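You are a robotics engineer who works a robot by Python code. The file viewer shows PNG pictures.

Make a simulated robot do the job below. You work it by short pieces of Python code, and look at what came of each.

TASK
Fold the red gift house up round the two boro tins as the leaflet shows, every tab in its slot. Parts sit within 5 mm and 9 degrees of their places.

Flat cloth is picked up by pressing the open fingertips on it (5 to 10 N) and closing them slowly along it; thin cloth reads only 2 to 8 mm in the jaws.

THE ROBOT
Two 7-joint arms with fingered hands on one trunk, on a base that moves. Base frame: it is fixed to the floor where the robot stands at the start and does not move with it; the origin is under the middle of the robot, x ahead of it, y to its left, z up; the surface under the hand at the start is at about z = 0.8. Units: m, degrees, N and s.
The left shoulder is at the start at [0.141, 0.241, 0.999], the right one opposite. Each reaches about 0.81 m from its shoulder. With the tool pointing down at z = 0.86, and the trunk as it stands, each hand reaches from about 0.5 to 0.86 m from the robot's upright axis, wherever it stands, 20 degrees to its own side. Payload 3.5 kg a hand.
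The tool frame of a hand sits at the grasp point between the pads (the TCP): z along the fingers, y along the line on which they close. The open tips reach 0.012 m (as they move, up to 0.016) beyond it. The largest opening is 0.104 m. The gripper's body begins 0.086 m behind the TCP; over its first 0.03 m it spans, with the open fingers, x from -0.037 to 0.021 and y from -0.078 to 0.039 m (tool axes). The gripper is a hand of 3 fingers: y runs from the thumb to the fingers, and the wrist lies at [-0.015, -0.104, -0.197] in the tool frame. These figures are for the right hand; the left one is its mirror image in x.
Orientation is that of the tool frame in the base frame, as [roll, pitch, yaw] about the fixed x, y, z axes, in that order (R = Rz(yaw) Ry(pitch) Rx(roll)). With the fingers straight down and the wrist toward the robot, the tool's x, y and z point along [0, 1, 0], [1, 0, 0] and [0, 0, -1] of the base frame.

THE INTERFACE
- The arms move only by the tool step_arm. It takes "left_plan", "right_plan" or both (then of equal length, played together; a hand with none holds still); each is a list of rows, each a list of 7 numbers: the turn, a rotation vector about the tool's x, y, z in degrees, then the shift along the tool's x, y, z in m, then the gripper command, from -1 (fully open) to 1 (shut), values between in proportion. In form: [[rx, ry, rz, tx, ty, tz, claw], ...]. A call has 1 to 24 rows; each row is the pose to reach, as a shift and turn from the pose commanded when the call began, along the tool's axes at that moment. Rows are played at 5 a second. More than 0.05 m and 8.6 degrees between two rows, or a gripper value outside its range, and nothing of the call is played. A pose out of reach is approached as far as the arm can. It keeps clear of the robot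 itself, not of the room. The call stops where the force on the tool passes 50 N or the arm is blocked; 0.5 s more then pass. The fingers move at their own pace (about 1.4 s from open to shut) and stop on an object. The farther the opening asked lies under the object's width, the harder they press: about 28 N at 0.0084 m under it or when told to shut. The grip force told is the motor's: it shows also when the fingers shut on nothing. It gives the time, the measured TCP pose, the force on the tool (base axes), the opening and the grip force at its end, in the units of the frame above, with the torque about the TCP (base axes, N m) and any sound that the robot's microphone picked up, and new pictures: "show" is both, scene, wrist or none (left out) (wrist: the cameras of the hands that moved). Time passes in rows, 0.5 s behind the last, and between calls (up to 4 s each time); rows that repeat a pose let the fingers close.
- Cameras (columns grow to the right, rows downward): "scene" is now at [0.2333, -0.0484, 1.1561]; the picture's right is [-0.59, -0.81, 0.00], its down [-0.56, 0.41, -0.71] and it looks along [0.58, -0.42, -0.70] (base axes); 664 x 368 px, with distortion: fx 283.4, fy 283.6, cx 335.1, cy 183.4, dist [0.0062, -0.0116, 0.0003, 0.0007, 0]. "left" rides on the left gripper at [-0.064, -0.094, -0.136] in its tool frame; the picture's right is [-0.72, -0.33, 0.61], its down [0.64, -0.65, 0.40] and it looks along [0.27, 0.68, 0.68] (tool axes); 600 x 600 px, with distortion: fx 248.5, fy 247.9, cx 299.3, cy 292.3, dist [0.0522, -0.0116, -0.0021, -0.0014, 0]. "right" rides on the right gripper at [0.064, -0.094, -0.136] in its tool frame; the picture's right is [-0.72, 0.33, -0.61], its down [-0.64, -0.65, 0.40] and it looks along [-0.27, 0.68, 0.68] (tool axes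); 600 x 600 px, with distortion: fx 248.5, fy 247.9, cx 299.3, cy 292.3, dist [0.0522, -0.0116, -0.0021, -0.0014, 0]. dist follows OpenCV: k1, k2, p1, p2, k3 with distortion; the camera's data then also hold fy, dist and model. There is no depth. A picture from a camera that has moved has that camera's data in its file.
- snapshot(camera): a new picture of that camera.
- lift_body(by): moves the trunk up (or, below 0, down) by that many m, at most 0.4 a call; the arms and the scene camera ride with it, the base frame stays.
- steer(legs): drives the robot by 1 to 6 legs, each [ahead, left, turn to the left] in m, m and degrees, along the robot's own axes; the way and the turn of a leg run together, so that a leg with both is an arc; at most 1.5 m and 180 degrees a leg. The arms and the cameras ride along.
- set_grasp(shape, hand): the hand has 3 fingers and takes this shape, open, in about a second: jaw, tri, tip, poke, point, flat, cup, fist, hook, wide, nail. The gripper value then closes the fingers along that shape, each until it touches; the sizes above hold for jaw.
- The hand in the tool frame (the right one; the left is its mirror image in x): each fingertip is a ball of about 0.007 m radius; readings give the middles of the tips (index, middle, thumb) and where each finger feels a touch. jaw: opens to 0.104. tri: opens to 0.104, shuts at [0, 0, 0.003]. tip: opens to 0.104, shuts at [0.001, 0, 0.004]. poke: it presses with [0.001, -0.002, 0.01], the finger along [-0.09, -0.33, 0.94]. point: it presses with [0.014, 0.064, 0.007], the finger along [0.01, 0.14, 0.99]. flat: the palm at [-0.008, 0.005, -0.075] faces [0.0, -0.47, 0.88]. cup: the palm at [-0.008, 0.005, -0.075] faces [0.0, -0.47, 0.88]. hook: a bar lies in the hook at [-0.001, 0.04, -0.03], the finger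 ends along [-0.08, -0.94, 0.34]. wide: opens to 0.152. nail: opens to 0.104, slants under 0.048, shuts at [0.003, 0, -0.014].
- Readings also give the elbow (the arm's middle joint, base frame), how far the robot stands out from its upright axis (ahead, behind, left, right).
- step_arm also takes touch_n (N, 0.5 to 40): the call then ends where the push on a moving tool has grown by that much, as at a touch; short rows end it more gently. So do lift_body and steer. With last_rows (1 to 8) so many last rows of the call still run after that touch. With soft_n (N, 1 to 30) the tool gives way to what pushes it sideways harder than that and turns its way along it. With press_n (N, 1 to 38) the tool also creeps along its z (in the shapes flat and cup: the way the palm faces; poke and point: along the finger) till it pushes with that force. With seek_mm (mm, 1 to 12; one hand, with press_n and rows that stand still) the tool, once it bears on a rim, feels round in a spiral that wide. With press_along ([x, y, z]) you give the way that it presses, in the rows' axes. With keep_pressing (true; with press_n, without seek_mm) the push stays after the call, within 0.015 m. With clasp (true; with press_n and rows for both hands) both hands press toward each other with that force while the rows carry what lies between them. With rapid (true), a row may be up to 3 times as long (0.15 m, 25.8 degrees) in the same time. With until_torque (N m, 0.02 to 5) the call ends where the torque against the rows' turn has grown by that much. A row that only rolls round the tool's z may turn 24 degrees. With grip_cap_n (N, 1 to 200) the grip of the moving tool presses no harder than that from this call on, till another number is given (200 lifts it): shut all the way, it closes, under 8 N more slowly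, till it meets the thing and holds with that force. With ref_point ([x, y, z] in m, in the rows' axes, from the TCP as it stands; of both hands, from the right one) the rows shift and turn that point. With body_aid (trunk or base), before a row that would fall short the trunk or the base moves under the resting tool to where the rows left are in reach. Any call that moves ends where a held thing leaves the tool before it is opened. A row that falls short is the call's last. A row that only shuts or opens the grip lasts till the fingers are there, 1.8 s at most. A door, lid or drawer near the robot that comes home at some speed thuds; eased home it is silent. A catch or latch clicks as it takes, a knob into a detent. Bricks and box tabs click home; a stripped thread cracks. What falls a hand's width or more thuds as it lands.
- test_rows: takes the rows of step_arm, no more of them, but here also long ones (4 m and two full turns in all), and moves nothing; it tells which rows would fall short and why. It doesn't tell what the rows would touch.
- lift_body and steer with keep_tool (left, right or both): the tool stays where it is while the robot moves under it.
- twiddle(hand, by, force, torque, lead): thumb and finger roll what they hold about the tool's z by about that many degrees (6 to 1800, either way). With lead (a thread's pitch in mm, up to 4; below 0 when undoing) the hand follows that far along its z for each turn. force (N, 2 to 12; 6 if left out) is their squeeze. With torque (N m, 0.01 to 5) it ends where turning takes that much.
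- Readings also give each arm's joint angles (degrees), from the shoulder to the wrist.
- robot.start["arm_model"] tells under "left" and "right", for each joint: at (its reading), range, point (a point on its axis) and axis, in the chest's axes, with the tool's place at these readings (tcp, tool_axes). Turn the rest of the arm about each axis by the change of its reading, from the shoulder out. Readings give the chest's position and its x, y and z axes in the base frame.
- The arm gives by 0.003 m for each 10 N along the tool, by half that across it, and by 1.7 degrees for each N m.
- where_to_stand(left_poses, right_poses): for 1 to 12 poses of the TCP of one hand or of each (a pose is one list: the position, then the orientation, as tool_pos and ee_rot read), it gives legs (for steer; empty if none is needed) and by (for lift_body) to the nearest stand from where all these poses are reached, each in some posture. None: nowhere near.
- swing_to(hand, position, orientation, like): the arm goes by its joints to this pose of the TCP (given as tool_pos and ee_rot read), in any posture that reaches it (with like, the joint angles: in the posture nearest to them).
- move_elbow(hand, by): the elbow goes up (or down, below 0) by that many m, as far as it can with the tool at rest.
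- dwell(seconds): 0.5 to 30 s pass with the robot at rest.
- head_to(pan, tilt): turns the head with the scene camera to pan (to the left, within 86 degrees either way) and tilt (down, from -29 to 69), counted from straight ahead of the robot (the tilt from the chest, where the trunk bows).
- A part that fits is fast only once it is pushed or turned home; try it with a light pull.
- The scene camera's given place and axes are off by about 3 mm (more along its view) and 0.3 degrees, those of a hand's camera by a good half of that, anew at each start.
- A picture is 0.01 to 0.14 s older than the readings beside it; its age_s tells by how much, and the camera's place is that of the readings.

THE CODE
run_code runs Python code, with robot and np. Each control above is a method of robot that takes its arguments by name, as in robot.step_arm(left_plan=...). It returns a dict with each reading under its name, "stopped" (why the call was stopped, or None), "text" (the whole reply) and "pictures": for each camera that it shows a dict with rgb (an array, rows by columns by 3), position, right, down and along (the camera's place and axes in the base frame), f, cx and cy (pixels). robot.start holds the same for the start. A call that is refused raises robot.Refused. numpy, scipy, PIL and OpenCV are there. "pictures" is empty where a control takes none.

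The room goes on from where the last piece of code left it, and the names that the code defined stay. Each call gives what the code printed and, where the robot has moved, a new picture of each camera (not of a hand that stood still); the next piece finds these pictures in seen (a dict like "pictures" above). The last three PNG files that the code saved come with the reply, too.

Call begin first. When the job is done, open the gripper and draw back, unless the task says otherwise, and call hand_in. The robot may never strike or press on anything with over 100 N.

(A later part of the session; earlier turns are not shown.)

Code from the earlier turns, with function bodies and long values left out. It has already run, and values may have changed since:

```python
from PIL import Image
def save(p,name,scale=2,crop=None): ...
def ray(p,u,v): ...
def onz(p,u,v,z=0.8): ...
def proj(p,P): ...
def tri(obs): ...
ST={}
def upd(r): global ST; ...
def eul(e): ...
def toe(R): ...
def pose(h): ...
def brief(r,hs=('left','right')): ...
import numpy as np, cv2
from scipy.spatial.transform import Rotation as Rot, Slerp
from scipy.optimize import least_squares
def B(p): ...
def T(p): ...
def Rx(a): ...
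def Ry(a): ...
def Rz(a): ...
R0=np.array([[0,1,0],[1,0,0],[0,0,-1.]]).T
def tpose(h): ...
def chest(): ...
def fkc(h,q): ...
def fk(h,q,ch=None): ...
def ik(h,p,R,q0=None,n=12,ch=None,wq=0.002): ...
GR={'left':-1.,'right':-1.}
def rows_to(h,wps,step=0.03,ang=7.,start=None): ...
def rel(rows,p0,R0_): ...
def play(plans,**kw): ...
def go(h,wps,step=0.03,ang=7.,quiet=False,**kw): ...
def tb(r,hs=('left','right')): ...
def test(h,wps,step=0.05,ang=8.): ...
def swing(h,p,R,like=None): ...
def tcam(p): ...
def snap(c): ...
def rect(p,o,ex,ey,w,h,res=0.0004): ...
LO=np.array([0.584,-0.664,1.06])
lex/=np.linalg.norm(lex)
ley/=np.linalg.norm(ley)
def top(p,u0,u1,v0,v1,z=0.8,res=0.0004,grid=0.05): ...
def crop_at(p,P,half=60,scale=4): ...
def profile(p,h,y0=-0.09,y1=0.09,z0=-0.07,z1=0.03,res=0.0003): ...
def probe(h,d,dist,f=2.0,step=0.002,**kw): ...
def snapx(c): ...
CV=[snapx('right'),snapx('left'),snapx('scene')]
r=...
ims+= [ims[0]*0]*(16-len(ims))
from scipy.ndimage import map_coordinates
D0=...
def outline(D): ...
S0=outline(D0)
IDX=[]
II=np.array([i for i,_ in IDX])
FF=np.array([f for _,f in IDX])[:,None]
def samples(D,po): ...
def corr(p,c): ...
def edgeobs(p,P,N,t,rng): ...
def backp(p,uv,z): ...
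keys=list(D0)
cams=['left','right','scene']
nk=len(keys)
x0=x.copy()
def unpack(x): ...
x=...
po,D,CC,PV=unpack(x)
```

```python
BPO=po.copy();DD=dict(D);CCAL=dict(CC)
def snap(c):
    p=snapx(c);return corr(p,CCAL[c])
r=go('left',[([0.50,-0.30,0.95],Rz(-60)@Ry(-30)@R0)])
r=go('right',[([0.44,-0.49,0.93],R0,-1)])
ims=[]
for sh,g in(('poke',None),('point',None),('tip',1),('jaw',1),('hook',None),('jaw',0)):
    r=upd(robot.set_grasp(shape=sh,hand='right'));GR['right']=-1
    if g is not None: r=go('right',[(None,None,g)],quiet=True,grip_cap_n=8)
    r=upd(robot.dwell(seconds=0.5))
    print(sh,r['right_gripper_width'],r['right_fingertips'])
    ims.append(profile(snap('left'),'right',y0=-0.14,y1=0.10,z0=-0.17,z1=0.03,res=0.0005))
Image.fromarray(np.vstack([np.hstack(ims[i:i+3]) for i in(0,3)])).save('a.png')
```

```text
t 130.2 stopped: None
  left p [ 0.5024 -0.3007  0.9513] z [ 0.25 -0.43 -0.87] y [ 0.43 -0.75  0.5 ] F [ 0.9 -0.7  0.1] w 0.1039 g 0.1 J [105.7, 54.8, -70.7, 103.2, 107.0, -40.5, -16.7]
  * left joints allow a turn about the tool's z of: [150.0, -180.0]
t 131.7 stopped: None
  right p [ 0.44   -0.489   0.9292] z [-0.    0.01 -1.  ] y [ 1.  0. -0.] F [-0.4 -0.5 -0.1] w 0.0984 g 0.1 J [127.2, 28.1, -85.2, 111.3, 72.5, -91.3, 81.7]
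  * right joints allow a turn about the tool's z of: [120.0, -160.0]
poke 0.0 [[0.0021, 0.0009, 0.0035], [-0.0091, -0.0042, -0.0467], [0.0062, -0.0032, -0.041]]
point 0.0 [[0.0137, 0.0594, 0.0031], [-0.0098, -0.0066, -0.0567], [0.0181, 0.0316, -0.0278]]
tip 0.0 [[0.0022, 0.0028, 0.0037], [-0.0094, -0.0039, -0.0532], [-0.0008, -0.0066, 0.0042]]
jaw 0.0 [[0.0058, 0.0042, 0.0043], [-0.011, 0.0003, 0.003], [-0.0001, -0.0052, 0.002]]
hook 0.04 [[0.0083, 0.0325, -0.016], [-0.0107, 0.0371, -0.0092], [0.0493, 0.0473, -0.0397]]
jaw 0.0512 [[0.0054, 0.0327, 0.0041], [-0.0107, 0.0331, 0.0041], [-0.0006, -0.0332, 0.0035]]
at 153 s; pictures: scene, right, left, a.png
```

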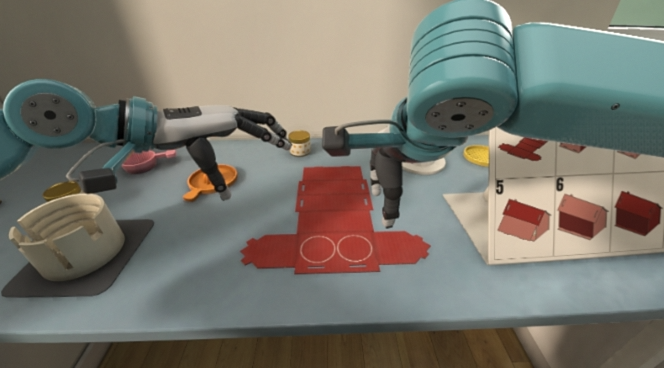

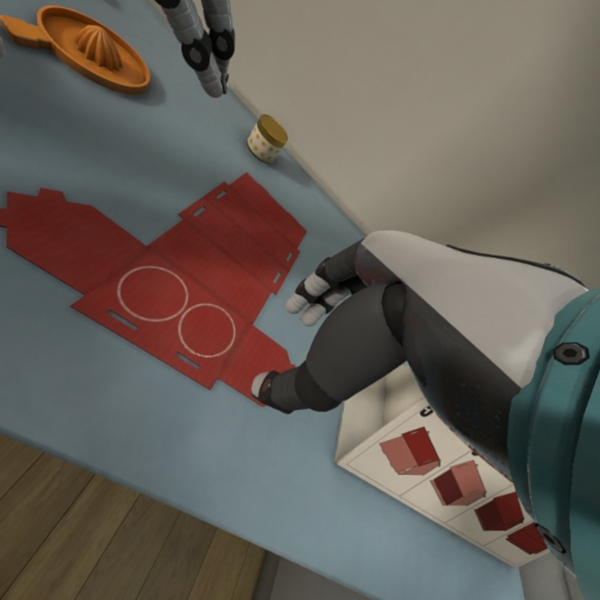

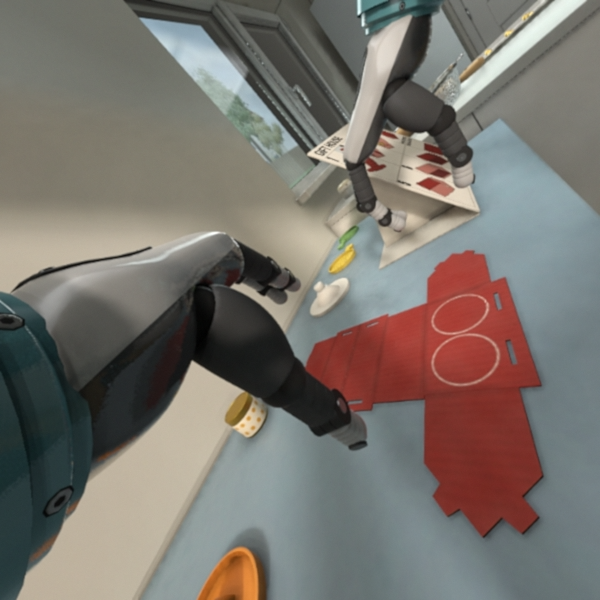

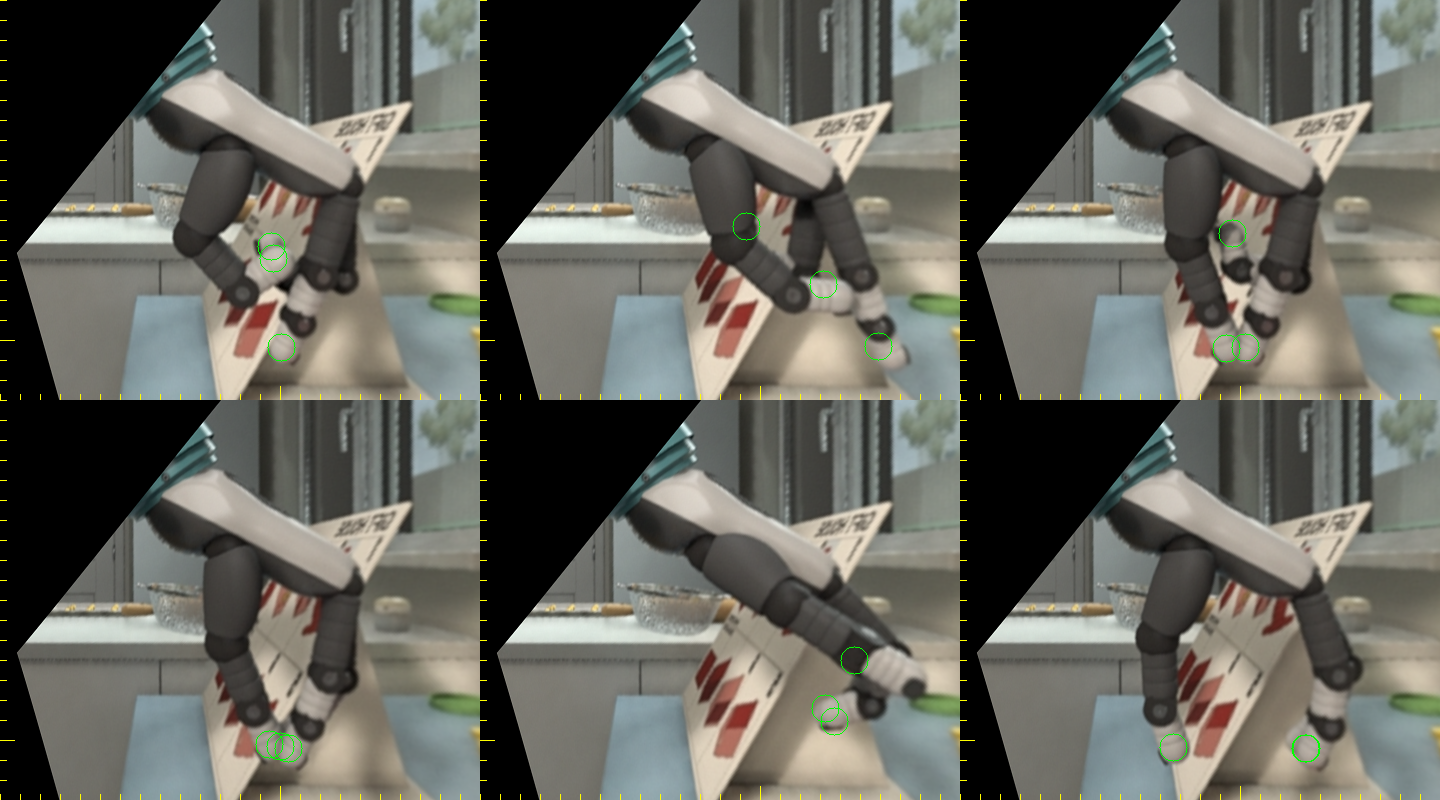

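```python
lib2=r'''
TK=0.002
def BR(po=None):
    po=BPO if po is None else po
    return Rz(np.degrees(po[2]))
def W(x,y,z=0.,po=None):
    po=BPO if po is None else po
    return np.array([po[0],po[1],0.8])+BR(po)@np.array([x,y,z])
def L(P,po=None):
    po=BPO if po is None else po
    return BR(po).T@(np.array(P)-[po[0],po[1],0.8])
HY=0.0676;HX=0.0385;HZ=0.001;LW=0.0617;LR=0.0555;LF=0.0602
s2=np.sqrt(.5);GA=0.0988
gh=[(0.0376,0),(0.0376,0.0612),(0.0343*s2,GA-0.0343*s2),((0.0343+0.0089)*s2,GA-(0.0343-0.0089)*s2),((0.0182+0.0089)*s2,GA-(0.0182-0.0089)*s2),(0.0182*s2,GA-0.0182*s2)]
GOUT=np.array(gh+[(0,GA)]+[(-a,b) for a,b in gh[::-1]])
def gpt(sg,a,x,r,n=0.):
    """point on gable (sg=+1 left,-1 right), angle a, x along hinge, r from hinge, n toward the inner face; blank frame"""
    a=np.radians(a);return np.array([x,sg*(HY+r*np.cos(a)-n*np.sin(a)),HZ+r*np.sin(a)+n*np.cos(a)])
def chain(an):
    o=np.array([HX,0,HZ]);t=0;fr=[]
    for a,l in zip(an,(LW,LR,LR,LF)):
        t+=np.radians(a);e=np.array([np.cos(t),0,np.sin(t)]);n=np.array([-np.sin(t),0,np.cos(t)]);fr.append((o,e,n));o=o+e*l
    return fr
def house(gl,gr,an,po=None):
    out={}
    out['base']=np.array([(-0.0509,0.0676,HZ),(HX,0.0676,HZ),(HX,-0.0676,HZ),(-0.0509,-0.0676,HZ)])
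    for sg in(1,-1): out['bs%d'%sg]=np.array([(x,sg*y,TK) for x,y in((-0.0407,0.0206),(-0.0369,0.0206),(-0.0369,0.0472),(-0.0407,0.0472))])
    out['gl']=np.array([gpt(1,gl,x,r) for x,r in GOUT]);out['gr']=np.array([gpt(-1,gr,x,r) for x,r in GOUT])
    fr=chain(an);Y=np.array([0,1.,0])
    def pan(i,pts): o,e,n=fr[i];return np.array([o+e*a+Y*b for a,b in pts])
    out['bw']=pan(0,[(0,.0717),(LW,.0717),(LW,-.0717),(0,-.0717)])
    for i,(a,b) in((1,(0.0161,0.0397)),(2,(0.0157,0.0394))):
        out['r%d'%i]=pan(i,[(0,.0796),(LR,.0796),(LR,-.0796),(0,-.0796)])
        for sg in(1,-1): out['s%d%d'%(i,sg)]=pan(i,[(a,sg*.0652),(b,sg*.0652),(b,sg*.07),(a,sg*.07)])
    h=[(0,.0717),(LF,.0717),(LF,.046),(LF+.0023,.046),(LF+.0023,.023),(LF,.023)]
    out['fw']=pan(3,h+[(a,-b) for a,b in h[::-1]])
    return {k:np.array([W(*p,po=po) for p in v]) for k,v in out.items()}
HS=dict(gl=0,gr=0,an=[0,0,0,0])
def view(p,c,half=0.12,px=700,up=(0,0,1),model=None,pts=(),col=(0,255,255),gain=1.0):
    """undistorted upright virtual view towards the point c"""
    c=np.array(c,float);o=p['position'];d=c-o;d/=np.linalg.norm(d);ex=np.cross(d,up);ex/=np.linalg.norm(ex);ey=np.cross(d,ex)
    res=2*half/px;im=rect(p,c-half*ex-half*ey,ex,ey,2*half-1e-9,2*half-1e-9,res).copy()
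    if gain!=1: im=(255*np.clip(im/255*gain,0,1)**0.85).astype(np.uint8)
    Dd=np.linalg.norm(c-o)
    def pj(P):
        Q=np.atleast_2d(P)-o;k=Dd/(Q@d);return np.c_[(Q@ex*k+half)/res,(Q@ey*k+half)/res]
    if model:
        for k,v in model.items(): cv2.polylines(im,[(pj(v)*16).astype(np.int32)],True,col,1,cv2.LINE_AA,4)
    for P in pts: cv2.circle(im,tuple(pj(P)[0].astype(int)),3,(0,255,0),1)
    return im
def mont(ims,name,cols=None):
    cols=cols or len(ims);ims=list(ims)
    while len(ims)%cols: ims.append(ims[0]*0)
    Image.fromarray(np.vstack([np.hstack(ims[i:i+cols]) for i in range(0,len(ims),cols)])).save(name)
def tips(h):
    P,R=tpose(h);return [P+R@np.array(t) for t in ST[h+'_fingertips']]
def mx(h,v):
    v=np.array(v,float).copy()
    if h=='left': v[...,0]*=-1
    return v
HB=np.array([(-0.003,0.028,-0.082,.022),(-0.003,0.0,-0.098,.024),(-0.004,-0.03,-0.112,.027),(-0.008,-0.06,-0.135,.036),(-0.012,-0.082,-0.167,.042),(-0.015,-0.104,-0.197,.058),(0.066,-0.099,-0.142,.026),(0.035,-0.09,-0.15,.02),(0,-0.03,-0.07,.016)])
def body(h,P,R): return P+mx(h,HB[:,:3])@R.T,HB[:,3]
def gap(PL,RL,PR,RR):
    a,ra=body('left',PL,RL);b,rb=body('right',PR,RR)
    d=np.linalg.norm(a[:,None]-b[None],axis=2)-ra[:,None]-rb[None];i=np.unravel_index(d.argmin(),d.shape);return round(float(d.min()),3),tuple(map(int,i))
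LFP=np.array([LO+lex*a+ley*b for a in np.linspace(0,0.4,41) for b in np.linspace(0,0.305,31)])
def lgap(h,P,R):
    a,ra=body(h,P,R);return round(float((np.linalg.norm(a[:,None]-LFP[None],axis=2)-ra[:,None]).min()),3)
def shape(h,sh):
    r=upd(robot.set_grasp(shape=sh,hand=h));GR[h]=-1.;return r
def press(h,n,d=(0,0,-1),rows=6,keep=True,**kw):
    P,R=tpose(h)
    r=upd(robot.step_arm(**{h+'_plan':[[0,0,0,0,0,0,GR[h]]]*rows},press_n=n,press_along=[float(x) for x in R.T@np.array(d,float)],**({'keep_pressing':True} if keep else {}),**kw));tb(r,[h]);return r
'''
open('lib2.py','w').write(lib2);exec(lib2)
r=go('right',[([0.46,-0.57,0.92],R0)])
shape('right','nail');r=go('right',[(None,None,0.15)],grip_cap_n=200)
r=go('left',[([0.47,-0.30,0.92],Rz(-60)@R0)])
shape('left','point');upd(robot.dwell(seconds=0.5));print(ST['left_fingertips'])
RL=Rz(-60)@R0;tl=np.array(ST['left_fingertips'][0])
PL=W(-0.003,0.045,0.002+0.007+0.012)-RL@tl
for a in(0,60,90,120):print(a,gap(PL,RL,W(*gpt(-1,a,0,0.09))-[0,0,0.008],R0),lgap('right',W(*gpt(-1,a,0,0.09))-[0,0,0.008],R0))
r=go('left',[(PL+[0,0,0.03],RL),(PL,RL)])
r=probe('left',[0,0,-1],0.02,2.5)
r=press('left',10)
print(L(tips('left')[0]))
mont([view(snap(c),W(0,-0.03),0.15,600,model=house(**HS)) for c in('scene','right')],'a.png')
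```

```text
t 153.8 stopped: None
  right p [ 0.4568 -0.5711  0.919 ] z [ 0. -0. -1.] y [ 1.  0. -0.] F [-0.4  0.4 -0.6] w 0.0512 g 0.1 J [124.4, 42.4, -84.3, 114.8, 71.2, -87.8, 71.1]
  * right joints allow a turn about the tool's z of: [140.0, -150.0]
t 156.7 stopped: None
  right p [ 0.4568 -0.5711  0.919 ] z [-0.   -0.01 -1.  ] y [ 1. -0. -0.] F [-0.2 -0.1 -0.7] w 0.0436 g 0.0 J [124.4, 42.3, -84.4, 114.7, 71.2, -87.9, 71.2]
  * right joints allow a turn about the tool's z of: [140.0, -150.0]
t 158.2 stopped: None
  left p [ 0.4687 -0.2993  0.9187] z [-0.01 -0.   -1.  ] y [ 0.5  -0.86 -0.  ] F [ 0.9  0.4 -1.2] w 0.1039 g 0.1 J [118.1, 43.2, -79.5, 97.8, 100.6, -68.3, -3.0]
  * left joints allow a turn about the tool's z of: [90.0, -190.0]
[[-0.014, 0.0626, 0.0003], [0.0095, -0.007, -0.0563], [-0.018, 0.0312, -0.0261]]
0 (0.151, (0, 6)) 0.064
60 (0.144, (0, 6)) 0.109
90 (0.12, (1, 6)) 0.154
120 (0.077, (0, 8)) 0.199
t 161.6 stopped: None
  left p [ 0.4534 -0.3154  0.8227] z [ 0.01 -0.   -1.  ] y [ 0.5  -0.86  0.01] F [ 0.6 -0.5  0.5] w 0.0 g 0.1 J [109.7, 45.1, -85.9, 106.6, 89.1, -56.7, 2.7]
  * left joints allow a turn about the tool's z of: [160.0, -190.0]
t 164.0 stopped: stopped in row 10 (left hand): the force on the tool changed by as much as was asked; the commanded pose now lies on the row's line, as far along as the tool got
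  left p [ 0.4521 -0.3163  0.8083] z [ 0.01 -0.   -1.  ] y [ 0.5  -0.86  0.01] F [ 0.4 -1.2  0.8] w 0.0959 g 0.0 J [107.8, 45.1, -86.4, 107.0, 87.2, -55.3, 3.1]
  * left_touch: [[-0.0137, 0.063, 0.0054], -, -]
  * left joints allow a turn about the tool's z of: [160.0, -170.0]
  * stopped in row 10 (left hand): the force on the tool changed by as much as was asked; the commanded pose now lies on the row's line, as far along as the tool got
t 165.4 stopped: None
  left p [ 0.4537 -0.3164  0.8047] z [ 0.01 -0.02 -1.  ] y [ 0.5  -0.87  0.03] F [-0.6  2.7  9.4] w 0.0959 g 0.1 J [106.9, 45.6, -86.1, 107.1, 86.9, -53.8, 2.5]
  * left_touch: [[-0.016, 0.0661, 0.0056], -, -]
  * left joints allow a turn about the tool's z of: [160.0, -170.0]
[-0.002   0.0454  0.0059]
at 165 s; pictures: scene, right, left, a.png
```

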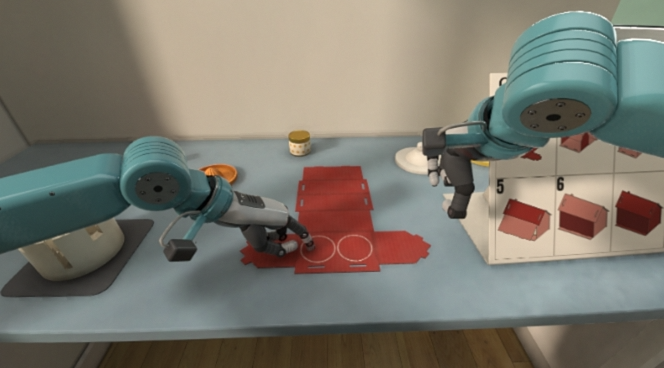

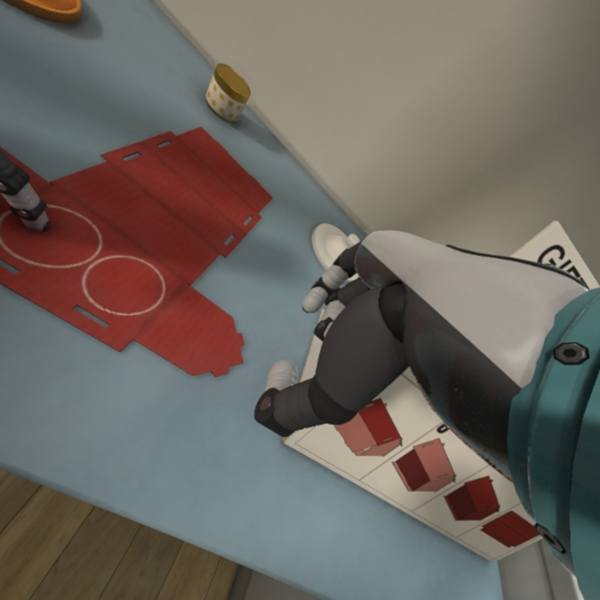

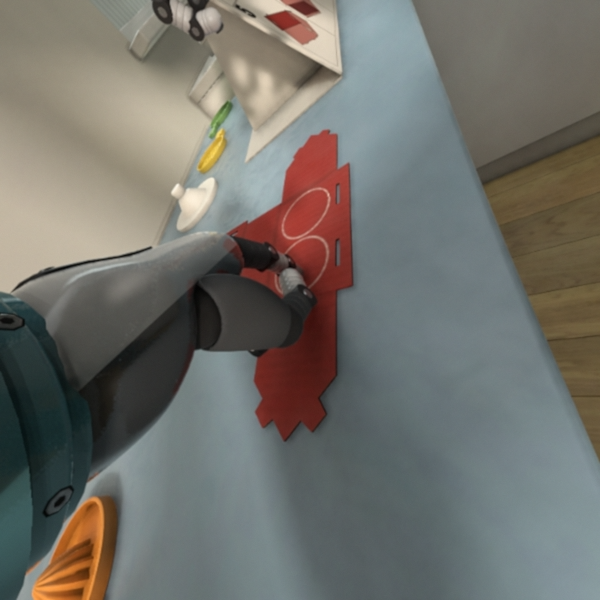

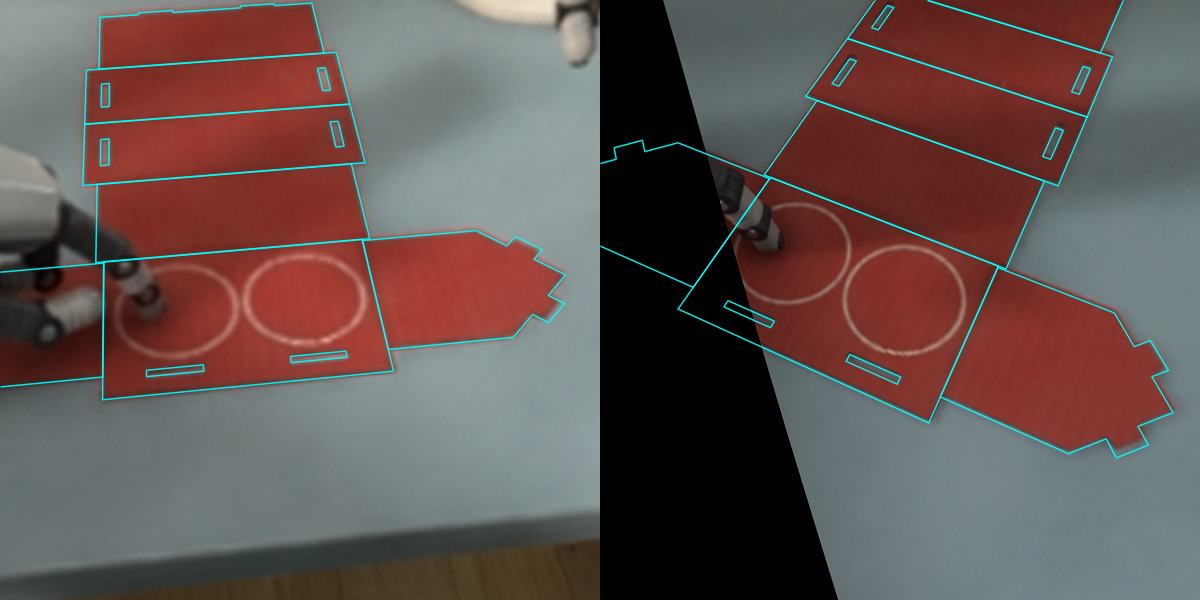

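```python
RR=BR()@R0
r=go('right',[(W(0,-0.169,0.06),RR,0.1),(W(0,-0.169,0.004),RR,0.1)])
r=go('right',[(W(0,-0.169,0.002),RR,0.1)])
print([L(t) for t in tips('right')])
r=probe('right',[0,0,-1],0.016,2.0,step=0.001)
print([L(t) for t in tips('right')])
tb(r,['left'])
mont([view(snap(c),W(0,-0.15),0.06,500,model=house(**HS)) for c in('scene','right','left')],'a.png')
```

```text
t 167.7 stopped: None
  right p [ 0.4774 -0.594   0.8075] z [-0.    0.01 -1.  ] y [1.   0.02 0.  ] F [0.6 1.  0.4] w 0.0462 g 0.1 J [113.0, 46.7, -92.9, 115.4, 57.0, -74.9, 72.0]
  * left_touch: [[-0.0157, 0.0665, 0.0056], -, -]
  * right joints allow a turn about the tool's z of: [130.0, -200.0]
t 168.5 stopped: None
  right p [ 0.4776 -0.5912  0.8015] z [ 0.   -0.01 -1.  ] y [ 1.    0.02 -0.  ] F [ 0.7 -0.1 -1. ] w 0.0462 g 0.0 J [112.4, 45.9, -93.2, 115.0, 56.0, -75.0, 72.4]
  * left_touch: [[-0.0144, 0.0661, 0.0054], -, -]
  * right joints allow a turn about the tool's z of: [130.0, -200.0]
[array([ 0.0286, -0.1688,  0.0157]), array([-0.0049, -0.177 ,  0.0486]), array([-0.0319, -0.1677,  0.0154])]
t 170.9 stopped: stopped in row 10 (right hand): the force on the tool changed by as much as was asked; the commanded pose now lies on the row's line, as far along as the tool got
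  right p [ 0.4809 -0.5894  0.7939] z [ 0. -0. -1.] y [ 1.    0.02 -0.  ] F [-0.4  0.1  1.6] w 0.0471 g 0.0 J [111.4, 45.4, -93.5, 114.3, 54.8, -74.4, 72.7]
  * left_touch: [[-0.0156, 0.0658, 0.0048], -, -]
  * right_touch: [[0.0053, 0.0283, -0.0055], -, [-0.0031, -0.0256, -0.0066]]
  * right joints allow a turn about the tool's z of: [130.0, -200.0]
  * stopped in row 10 (right hand): the force on the tool changed by as much as was asked; the commanded pose now lies on the row's line, as far along as the tool got
[array([ 0.0331, -0.1665,  0.0075]), array([-0.0015, -0.1753,  0.041 ]), array([-0.0287, -0.1673,  0.0088])]
t 170.9 stopped: stopped in row 10 (right hand): the force on the tool changed by as much as was asked; the commanded pose now lies on the row's line, as far along as the tool got
  left p [ 0.4536 -0.3167  0.8043] z [ 0.02 -0.02 -1.  ] y [ 0.5  -0.87  0.03] F [-2.2  0.1  9.5] w 0.0959 g 0.1 J [106.7, 45.6, -86.1, 107.1, 86.8, -53.6, 2.5]
  * left_touch: [[-0.0156, 0.0658, 0.0048], -, -]
  * right_touch: [[0.0053, 0.0283, -0.0055], -, [-0.0031, -0.0256, -0.0066]]
  * right joints allow a turn about the tool's z of: [130.0, -200.0]
  * stopped in row 10 (right hand): the force on the tool changed by as much as was asked; the commanded pose now lies on the row's line, as far along as the tool got
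at 171 s; pictures: scene, right, a.png
```

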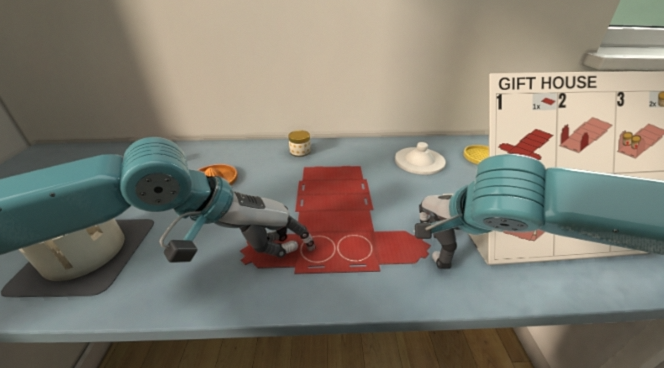

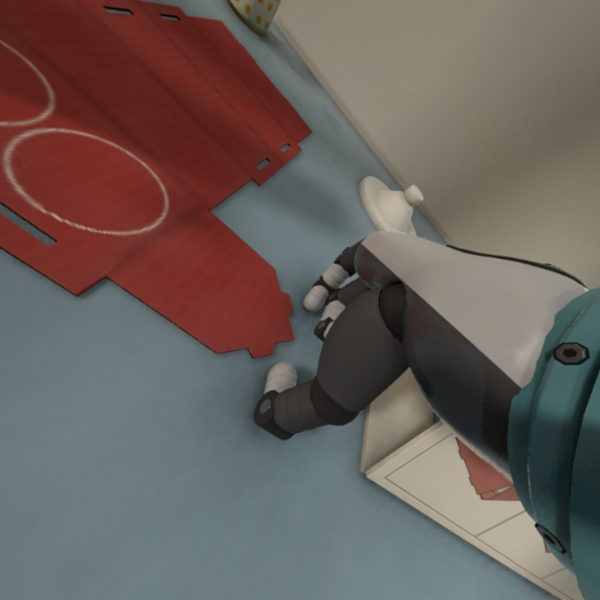

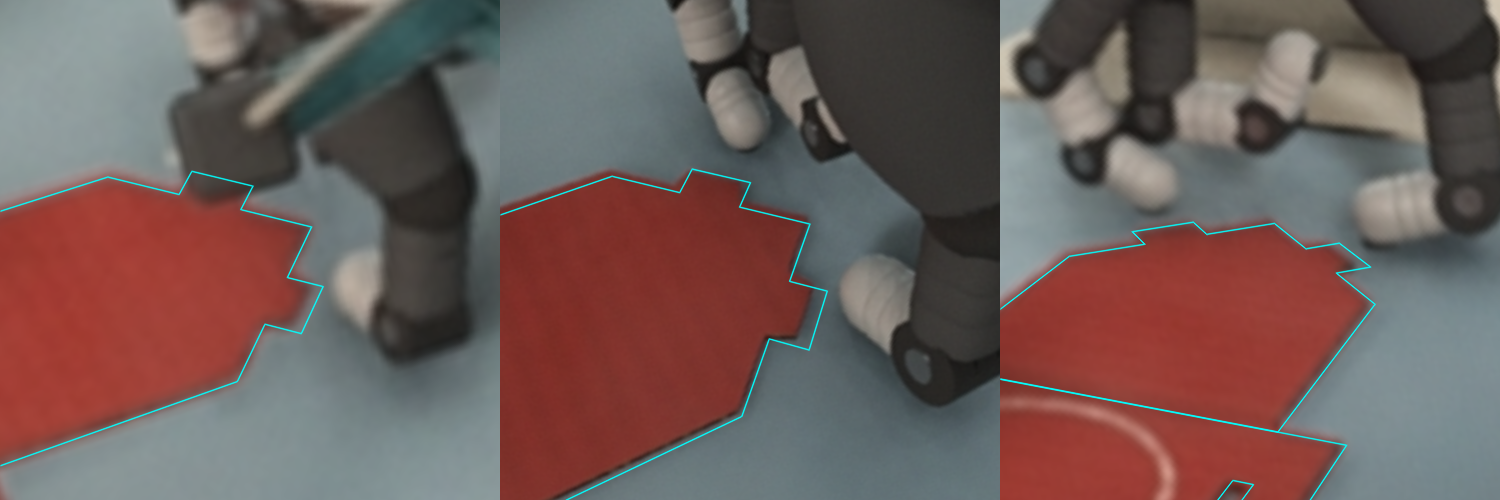

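```python
def btop(p,x0,x1,y0,y1,z=0.002,res=0.0002,grid=0.01,gain=1.):
    R=BR();im=rect(p,W(x1,y1,z),-R[:,1],-R[:,0],y1-y0-1e-9,x1-x0-1e-9,res).copy()
    if gain!=1: im=(255*np.clip(im/255*gain,0,1)**0.85).astype(np.uint8)
    for u in np.arange(np.ceil(x0/grid)*grid,x1,grid):
        for v in np.arange(np.ceil(y0/grid)*grid,y1,grid):
            cv2.circle(im,(int(round((y1-v)/res)),int(round((x1-u)/res))),1,(255,255,0),-1)
        cv2.putText(im,'%d'%round(u*1000),(2,int((x1-u)/res)+4),0,0.35,(255,255,0),1)
    for v in np.arange(np.ceil(y0/grid)*grid,y1,grid): cv2.putText(im,'%d'%round(v*1000),(int((y1-v)/res)-12,12),0,0.35,(255,255,0),1)
    return im
c=lambda i:corr(CV[i],CCAL[CV[i]['cam']]+PV[i])
mont([btop(snap('right'),-0.05,0.05,-0.18,-0.11,res=0.00015),btop(c(4),-0.05,0.05,-0.18,-0.11,res=0.00015),btop(c(9),-0.05,0.05,0.11,0.18,res=0.00015)],'a.png')
```

```text
at 171 s; pictures: a.png
```

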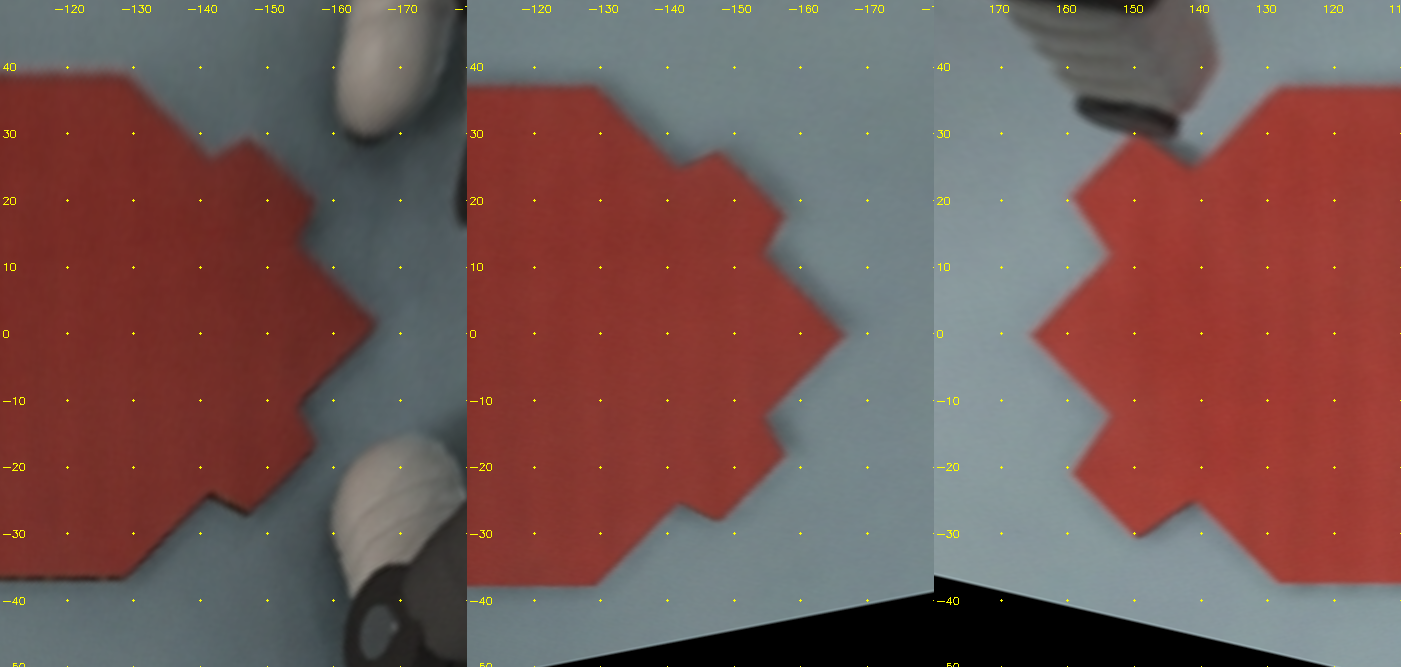

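```python
def gout(sg):
    if sg>0: gh=[(0.0376,0),(0.0376,0.0608),(0.0250,0.0734),(0.0305,0.0822),(0.0210,0.0919),(0.012,0.0864)]
    else: gh=[(0.0376,0),(0.0376,0.0608),(0.0250,0.0734),(0.0278,0.0795),(0.018,0.0894),(0.012,0.0864)]
    return np.array(gh+[(0,0.0984)]+[(-a,b) for a,b in gh[::-1]])
lib2=lib2.replace("gpt(1,gl,x,r) for x,r in GOUT","gpt(1,gl,x,r) for x,r in gout(1)").replace("gpt(-1,gr,x,r) for x,r in GOUT","gpt(-1,gr,x,r) for x,r in gout(-1)");exec(lib2)
P,R=tpose('right');print(L(P))
r=go('right',[(W(0.0008,-0.1595,L(P)[2]),R)],step=0.003)
r=press('right',3,keep=False,rows=4)
print([L(t) for t in tips('right')])
P,R=tpose('right')
r=upd(robot.step_arm(right_plan=[[0,0,0,0,0,0,1]]*4,press_n=3,grip_cap_n=5));GR['right']=1;tb(r)
print([L(t) for t in tips('right')])
mont([view(snap(c),W(0,-0.15),0.05,500) for c in('scene','right','left')],'a.png')
```

```text
[ 0.0024 -0.1672 -0.0061]
t 172.0 stopped: None
  right p [ 0.4786 -0.5818  0.7948] z [ 0. -0. -1.] y [ 1.    0.02 -0.  ] F [ 0.3 -0.6 -0.1] w 0.0458 g 0.0 J [111.2, 44.3, -93.3, 114.7, 54.5, -75.4, 73.9]
  * left_touch: [[-0.0159, 0.0655, 0.0043], -, -]
  * right_touch: [[0.0041, 0.0273, -0.0059], -, [-0.0031, -0.0253, -0.0054]]
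  * right joints allow a turn about the tool's z of: [130.0, -200.0]
t 173.1 stopped: None
  right p [ 0.479  -0.5817  0.7948] z [-0. -0. -1.] y [ 1.    0.02 -0.  ] F [-1.3 -1.1  2.5] w 0.0467 g 0.2 J [111.2, 44.2, -93.3, 114.6, 54.6, -75.3, 73.8]
  * left_touch: [[-0.0155, 0.0657, 0.0054], -, -]
  * right_touch: [[0.0054, 0.026, -0.0057], -, [-0.0021, -0.026, -0.006]]
  * right joints allow a turn about the tool's z of: [130.0, -200.0]
[array([ 0.0304, -0.1585,  0.0086]), array([-0.0032, -0.1676,  0.0419]), array([-0.0308, -0.1591,  0.0092])]
t 174.5 stopped: None
  left p [ 0.4538 -0.318   0.8049] z [ 0.02 -0.02 -1.  ] y [ 0.5  -0.87  0.03] F [ 0.7 -0.1  9.8] w 0.096 g 0.1 J [106.7, 45.7, -86.1, 107.1, 86.8, -53.6, 2.5]
  right p [ 0.4799 -0.5816  0.7941] z [ 0.01 -0.   -1.  ] y [1.   0.02 0.01] F [ 2.  -1.7  4. ] w 0.0351 g 0.0 J [111.2, 44.3, -93.3, 114.6, 54.3, -75.2, 73.9]
  * left_touch: [[-0.0156, 0.0662, 0.0049], -, -]
  * right_touch: [[0.0055, 0.0165, -0.0066], -, [0.0067, -0.0245, -0.0078]]
  * right joints allow a turn about the tool's z of: [130.0, -200.0]
[array([ 0.0221, -0.1571,  0.0075]), array([-0.0026, -0.1676,  0.0412]), array([-0.0285, -0.1588,  0.0089])]
at 174 s; pictures: scene, right, a.png
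```

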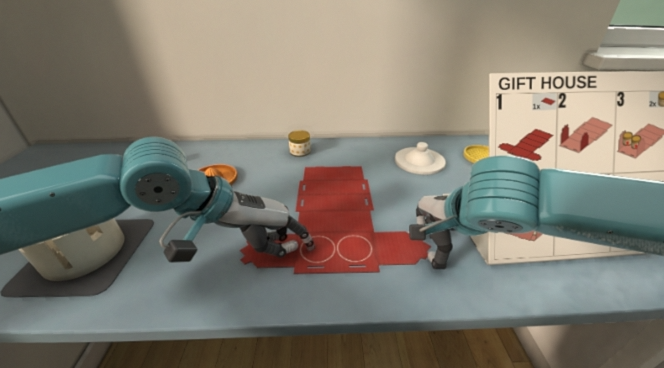

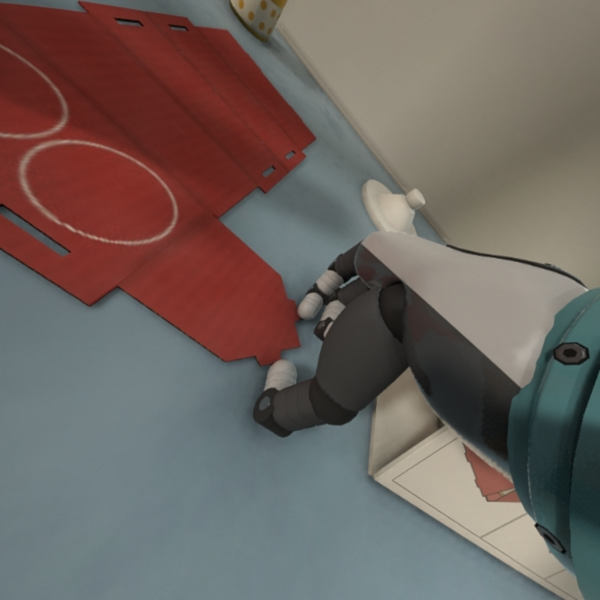

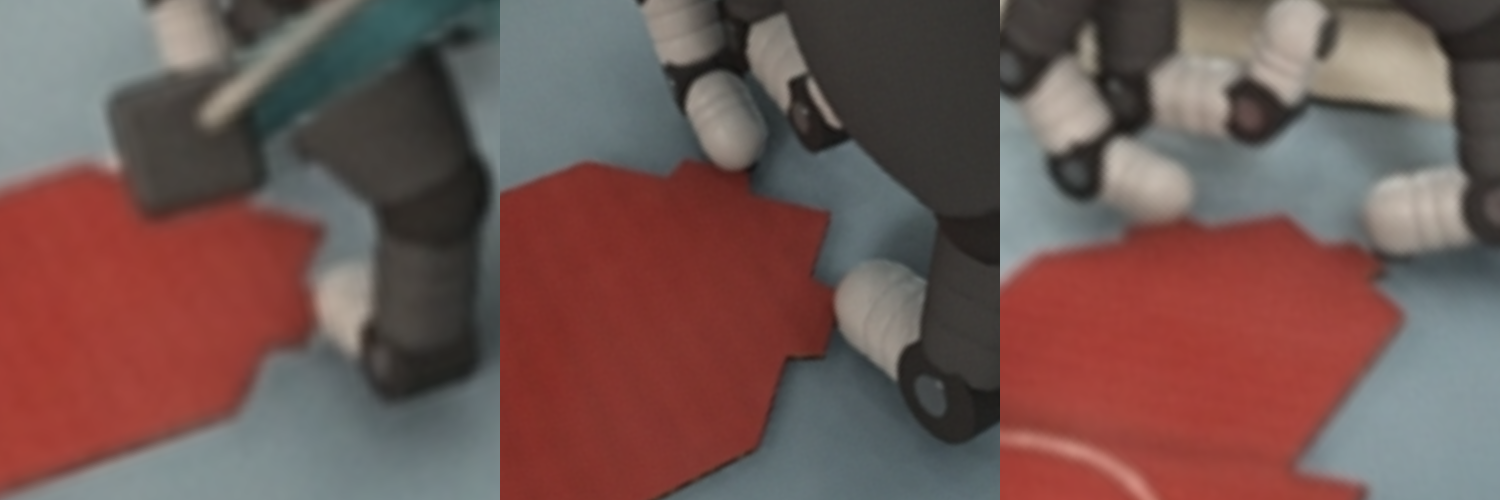

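```python
r=upd(robot.dwell(seconds=0.8));tb(r,['right'])
P,R=tpose('right')
r=go('right',[(P+[0,0.0008,0.010],R)],step=0.003)
tb(r,['left'])
print([L(t) for t in tips('right')])
mont([view(snap(c),W(0,-0.14),0.06,500,model=house(**HS)) for c in('scene','right','left')],'a.png')
```

```text
t 175.3 stopped: None
  right p [ 0.48   -0.5819  0.7947] z [ 0.01 -0.   -1.  ] y [1.   0.02 0.01] F [ 2.6 -2.4  4.8] w 0.0323 g 0.1 J [111.2, 44.4, -93.3, 114.6, 54.2, -75.1, 73.8]
  * left_touch: [[-0.0158, 0.0662, 0.005], -, -]
  * right_touch: [[0.005, 0.0148, -0.0056], -, [0.0077, -0.026, -0.0069]]
t 176.6 stopped: None
  right p [ 0.4801 -0.5831  0.8022] z [-0.   -0.01 -1.  ] y [ 1.    0.02 -0.  ] F [ 1.4 -3.4  0. ] w 0.0184 g 5.3 J [111.9, 44.3, -92.6, 114.4, 55.7, -76.1, 73.2]
  * left_touch: [[-0.0157, 0.0645, 0.0058], -, -]
  * right_touch: [[0.0054, 0.0037, -0.0065], -, [0.0003, -0.0199, -0.0088]]
  * right joints allow a turn about the tool's z of: [130.0, -200.0]
t 176.6 stopped: None
  left p [ 0.4534 -0.3178  0.8053] z [ 0.02 -0.02 -1.  ] y [ 0.5  -0.87  0.03] F [-2.9  2.8 11.3] w 0.096 g 0.1 J [106.7, 45.8, -86.0, 107.2, 87.0, -53.6, 2.3]
  * left_touch: [[-0.0157, 0.0645, 0.0058], -, -]
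  * right_touch: [[0.0054, 0.0037, -0.0065], -, [0.0003, -0.0199, -0.0088]]
  * right joints allow a turn about the tool's z of: [130.0, -200.0]
[array([ 0.0097, -0.1568,  0.0156]), array([-0.0023, -0.1686,  0.0505]), array([-0.0241, -0.1597,  0.0185])]
at 177 s; pictures: scene, right, a.png
```

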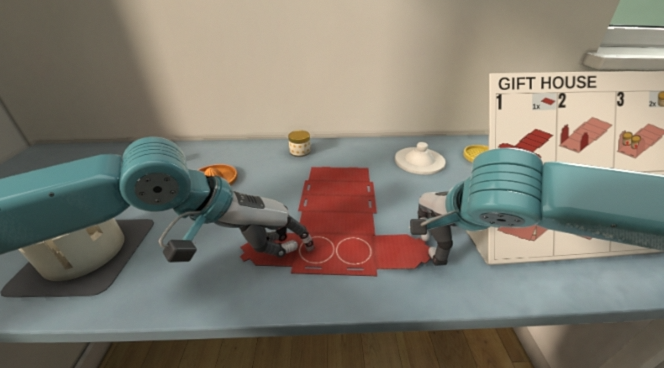

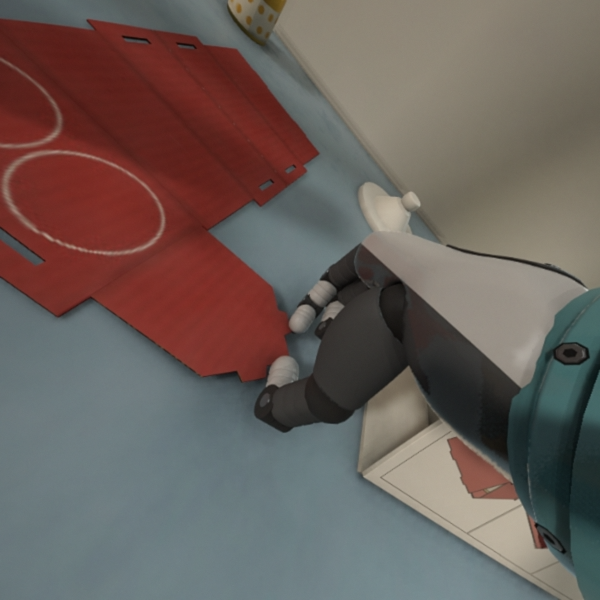

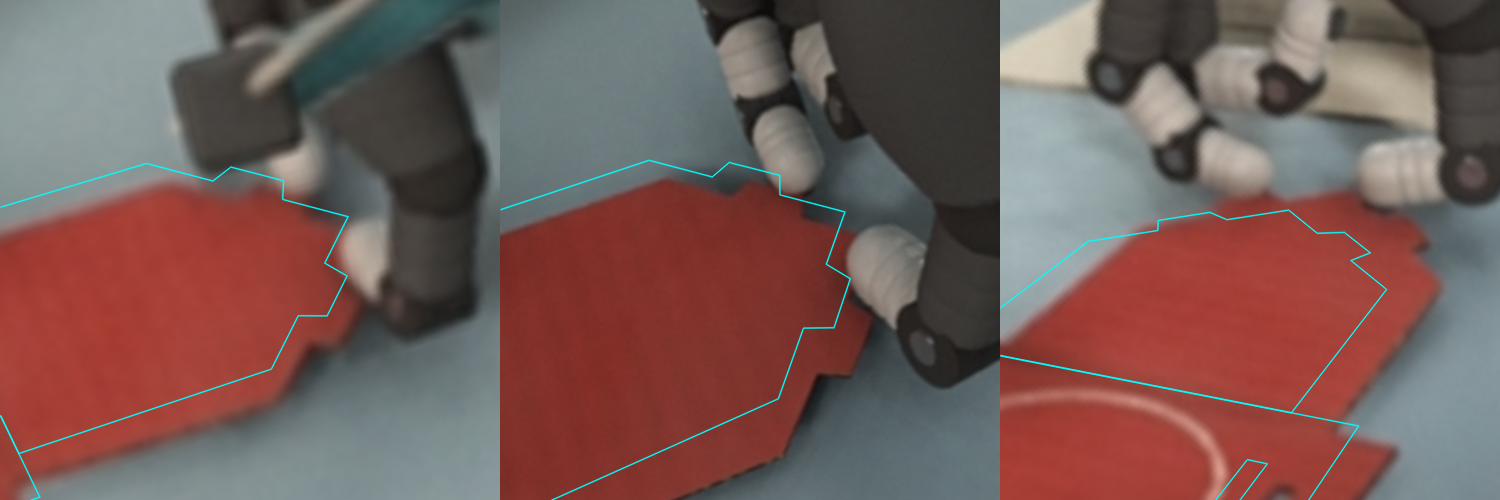

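```python
lib3=r'''
from scipy.ndimage import map_coordinates
TKV=0.0017
def statevec(): return np.r_[BPO[0],BPO[1],np.degrees(BPO[2]),HS['gl'],HS['gr'],HS['an'],HS.get('tilt',[0,0,0])].astype(float)
NAMES=['x','y','th','gl','gr','a0','a1','a2','a3','dz','rx','ry']
def hmodel(s):
    H=house(s[3],s[4],s[5:9],po=np.array([s[0],s[1],np.radians(s[2])]))
    if np.any(s[9:12]):
        c=np.array([s[0],s[1],0.8]);M=Rz(s[2])@Rx(s[10])@Ry(s[11])@Rz(-s[2])
        H={k:(v-c)@M.T+c+[0,0,s[9]] for k,v in H.items()}
    return H
PAN=['base','gl','gr','bw','r1','r2','fw']
_H=house(30,30,[10,10,10,10]);SMP=[]
for k,v in _H.items():
    for i in range(len(v)):
        l=np.linalg.norm(v[(i+1)%len(v)]-v[i])
        if l<0.0052: continue
        n=max(1,int(l/0.005))
        SMP+=[(k,i,(j+1)/(n+1)) for j in range(n)]
_off=np.cumsum([0]+[len(v) for v in _H.values()]);_ko=dict(zip(_H,_off));_kn={k:len(v) for k,v in _H.items()};_ki={k:i for i,k in enumerate(_H)}
SA=np.array([_ko[k]+i for k,i,f in SMP]);SB=np.array([_ko[k]+(i+1)%_kn[k] for k,i,f in SMP]);SF=np.array([f for k,i,f in SMP])[:,None];SK=np.array([_ki[k] for k,i,f in SMP])
HOLE=np.array([k not in PAN for k,i,f in SMP])
def hs3(s):
    H=hmodel(s);V=np.vstack(list(H.values()));Ns=[]
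    for k,v in H.items():
        n=np.cross(v-v[0],np.roll(v,-1,0)-v[0]).sum(0);Ns.append(n/np.linalg.norm(n))
    N=np.array(Ns)[SK];a,b=V[SA],V[SB];e=(b-a)/np.linalg.norm(b-a,axis=1)[:,None]
    out=np.cross(e,N)*np.where(HOLE,-1,1)[:,None]
    return a+(b-a)*SF,e,N,out,H
def pmask(p,H):
    m=np.zeros(p['rgb'].shape[:2],np.uint8)
    for k in PAN:
        v=H[k];v=np.vstack([np.linspace(a,b,6)[:-1] for a,b in zip(v,np.roll(v,-1,0))])
        d=(v-p['position']);cs=d@p['along']/np.linalg.norm(d,axis=1);v=v[cs>0.45]
        if len(v)<3: continue
        t=np.zeros_like(m);cv2.fillPoly(t,[(proj(p,v)*16).astype(np.int32)],1,shift=4)
        for kk in H:
            if kk not in PAN and ((k=='base' and kk[:2]=='bs') or (k[0]=='r' and kk[:2]=='s'+k[1])):
                cv2.fillPoly(t,[(proj(p,H[kk])*16).astype(np.int32)],0,shift=4)
        m|=t
    return m
def hobs(p,s,rng):
    P,e,N,out,H=hs3(s);d=P-p['position'];dist=np.linalg.norm(d,axis=1);ok=d@p['along']/dist>0.5
    uv=proj(p,P);t=proj(p,P+e*0.001)-uv;t/=np.linalg.norm(t,axis=1)[:,None]+1e-9;n=np.c_[-t[:,1],t[:,0]]
    n*=np.sign(((proj(p,P+out*0.001)-uv)*n).sum(1))[:,None]
    side=np.sign(((proj(p,P+N*0.001)-uv)*n).sum(1));uv=proj(p,P+N*side[:,None]*TKV/2)
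    rp=np.maximum(rng*p['f']/dist,2.5);ds=np.linspace(-1,1,41)
    X=uv[:,None]+n[:,None]*(rp[:,None]*ds)[...,None];im=p['rgb'].astype(float);Hh,Ww=im.shape[:2]
    C=[map_coordinates(im[...,c],[X[...,1],X[...,0]],order=1) for c in range(3)];m=pmask(p,H);res=[]
    for i in np.where(ok)[0]:
        if X[i].min()<3 or X[i,:,0].max()>Ww-4 or X[i,:,1].max()>Hh-4: continue
        q=np.round(uv[i]+n[i]*2.2).astype(int)
        if m[q[1],q[0]]: continue
        r_,g,b=C[0][i],C[1][i],C[2][i];k=np.argmax(np.gradient(g)[2:-2])+2;w=max(2,int(2.0/rp[i]*20))
        k0=max(0,k-w);k1=min(40,k+w);lo=g[k0:k+1].min();j=k+np.argmax(g[k:k1+1])
        if g[j]-lo<18 or (r_[:k+1]/(g[:k+1]+1)).max()<1.6 or r_[j]>1.12*b[j] or b[j]<0.9*g[j]: continue
        th=(lo+g[j])/2
        while k>0 and g[k]>th:k-=1
        while k<39 and g[k+1]<th:k+=1
        f=(th-g[k])/(g[min(k+1,40)]-g[k]+1e-9);res.append((i,*(X[i,k]+f*(X[i,min(k+1,40)]-X[i,k])),*n[i],side[i]))
    return np.array(res).reshape(-1,6)
def hfit(ps,free,s=None,rngs=(0.012,0.006,0.004,0.003),store=True,quiet=False,shift=True):
    global BPO
    s=statevec() if s is None else np.array(s,float);ix=[NAMES.index(k) for k in free];sc=np.array([.001,.001,.3,1,1,1,1,1,1,.001,.5,.5])[ix]
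    nv=len(ps);z=np.zeros(3*nv)
    for rng in rngs:
        OB=[hobs(dict(p,position=p['position']+z[3*i:3*i+3]*0.0007),s,rng) for i,p in enumerate(ps)];s0=s.copy()
        def f(x):
            t=s0.copy();t[ix]+=x[:len(ix)]*sc;P,e,N,out,H=hs3(t);res=[x[:len(ix)]/60,x[len(ix):]*(1.5 if shift else 100)]
            for i,(p,o) in enumerate(zip(ps,OB)):
                if len(o)==0: continue
                j=o[:,0].astype(int);uv=proj(p,P[j]+N[j]*o[:,5:6]*TKV/2-x[len(ix)+3*i:len(ix)+3*i+3]*0.0007);res.append(((uv-o[:,1:3])*o[:,3:5]).sum(1)/0.6)
            return np.concatenate(res)
        so=least_squares(f,np.r_[np.zeros(len(ix)),z],loss='cauchy' if rng<0.005 else 'soft_l1',f_scale=1.0,max_nfev=15,diff_step=None);s[ix]+=so.x[:len(ix)]*sc;z=so.x[len(ix):]
    sd=np.sqrt(np.diag(np.linalg.inv(so.jac.T@so.jac)))[:len(ix)]*sc
    if not quiet:
        kk=list(_H);cnt={}
        for o in OB:
            for j in o[:,0].astype(int): cnt[kk[SK[j]]]=cnt.get(kk[SK[j]],0)+1
        print('fit',{k:'%.4g+-%.2g'%(s[i],d) for k,i,d in zip(free,ix,sd)},'med px %.2f'%(np.median(np.abs(so.fun))*0.6),{k:v for k,v in cnt.items() if k in PAN})
    if store: setstate(s)
    return s
def setstate(s):
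    global BPO
    BPO=np.array([s[0],s[1],np.radians(s[2])]);HS.update(gl=s[3],gr=s[4],an=list(s[5:9]),tilt=list(s[9:12]))
def HM(): return hmodel(statevec())
def snaps(cs=('scene','right','left')): return [snap(c) for c in cs]
def show(ps,c,half=0.12,px=500,name='a.png',model=True,**kw):
    mont([view(p,c,half,px,model=HM() if model else None,**kw) for p in ps],name)
'''
open('lib3.py','w').write(lib3);exec(lib3)
ps=snaps()
s_=statevec();s_[2]-=3.5;s_[0]-=0.003;s_[4]=4
hfit(ps,['x','y','th','gr'],s=s_)
print([L(t) for t in tips('right')])
show(ps,W(0,-0.14),0.06)
```

```text
fit {'x': '0.4708+-0.00055', 'y': '-0.4204+-0.00036', 'th': '-3.177+-0.035', 'gr': '5.059+-0.18'} med px 0.13 {'base': 67, 'gl': 68, 'gr': 91, 'bw': 52, 'r1': 57, 'r2': 49, 'fw': 101}
[array([ 0.026 , -0.1572,  0.0156]), array([ 0.015 , -0.1699,  0.0505]), array([-0.0075, -0.1626,  0.0185])]
at 177 s; pictures: a.png
```

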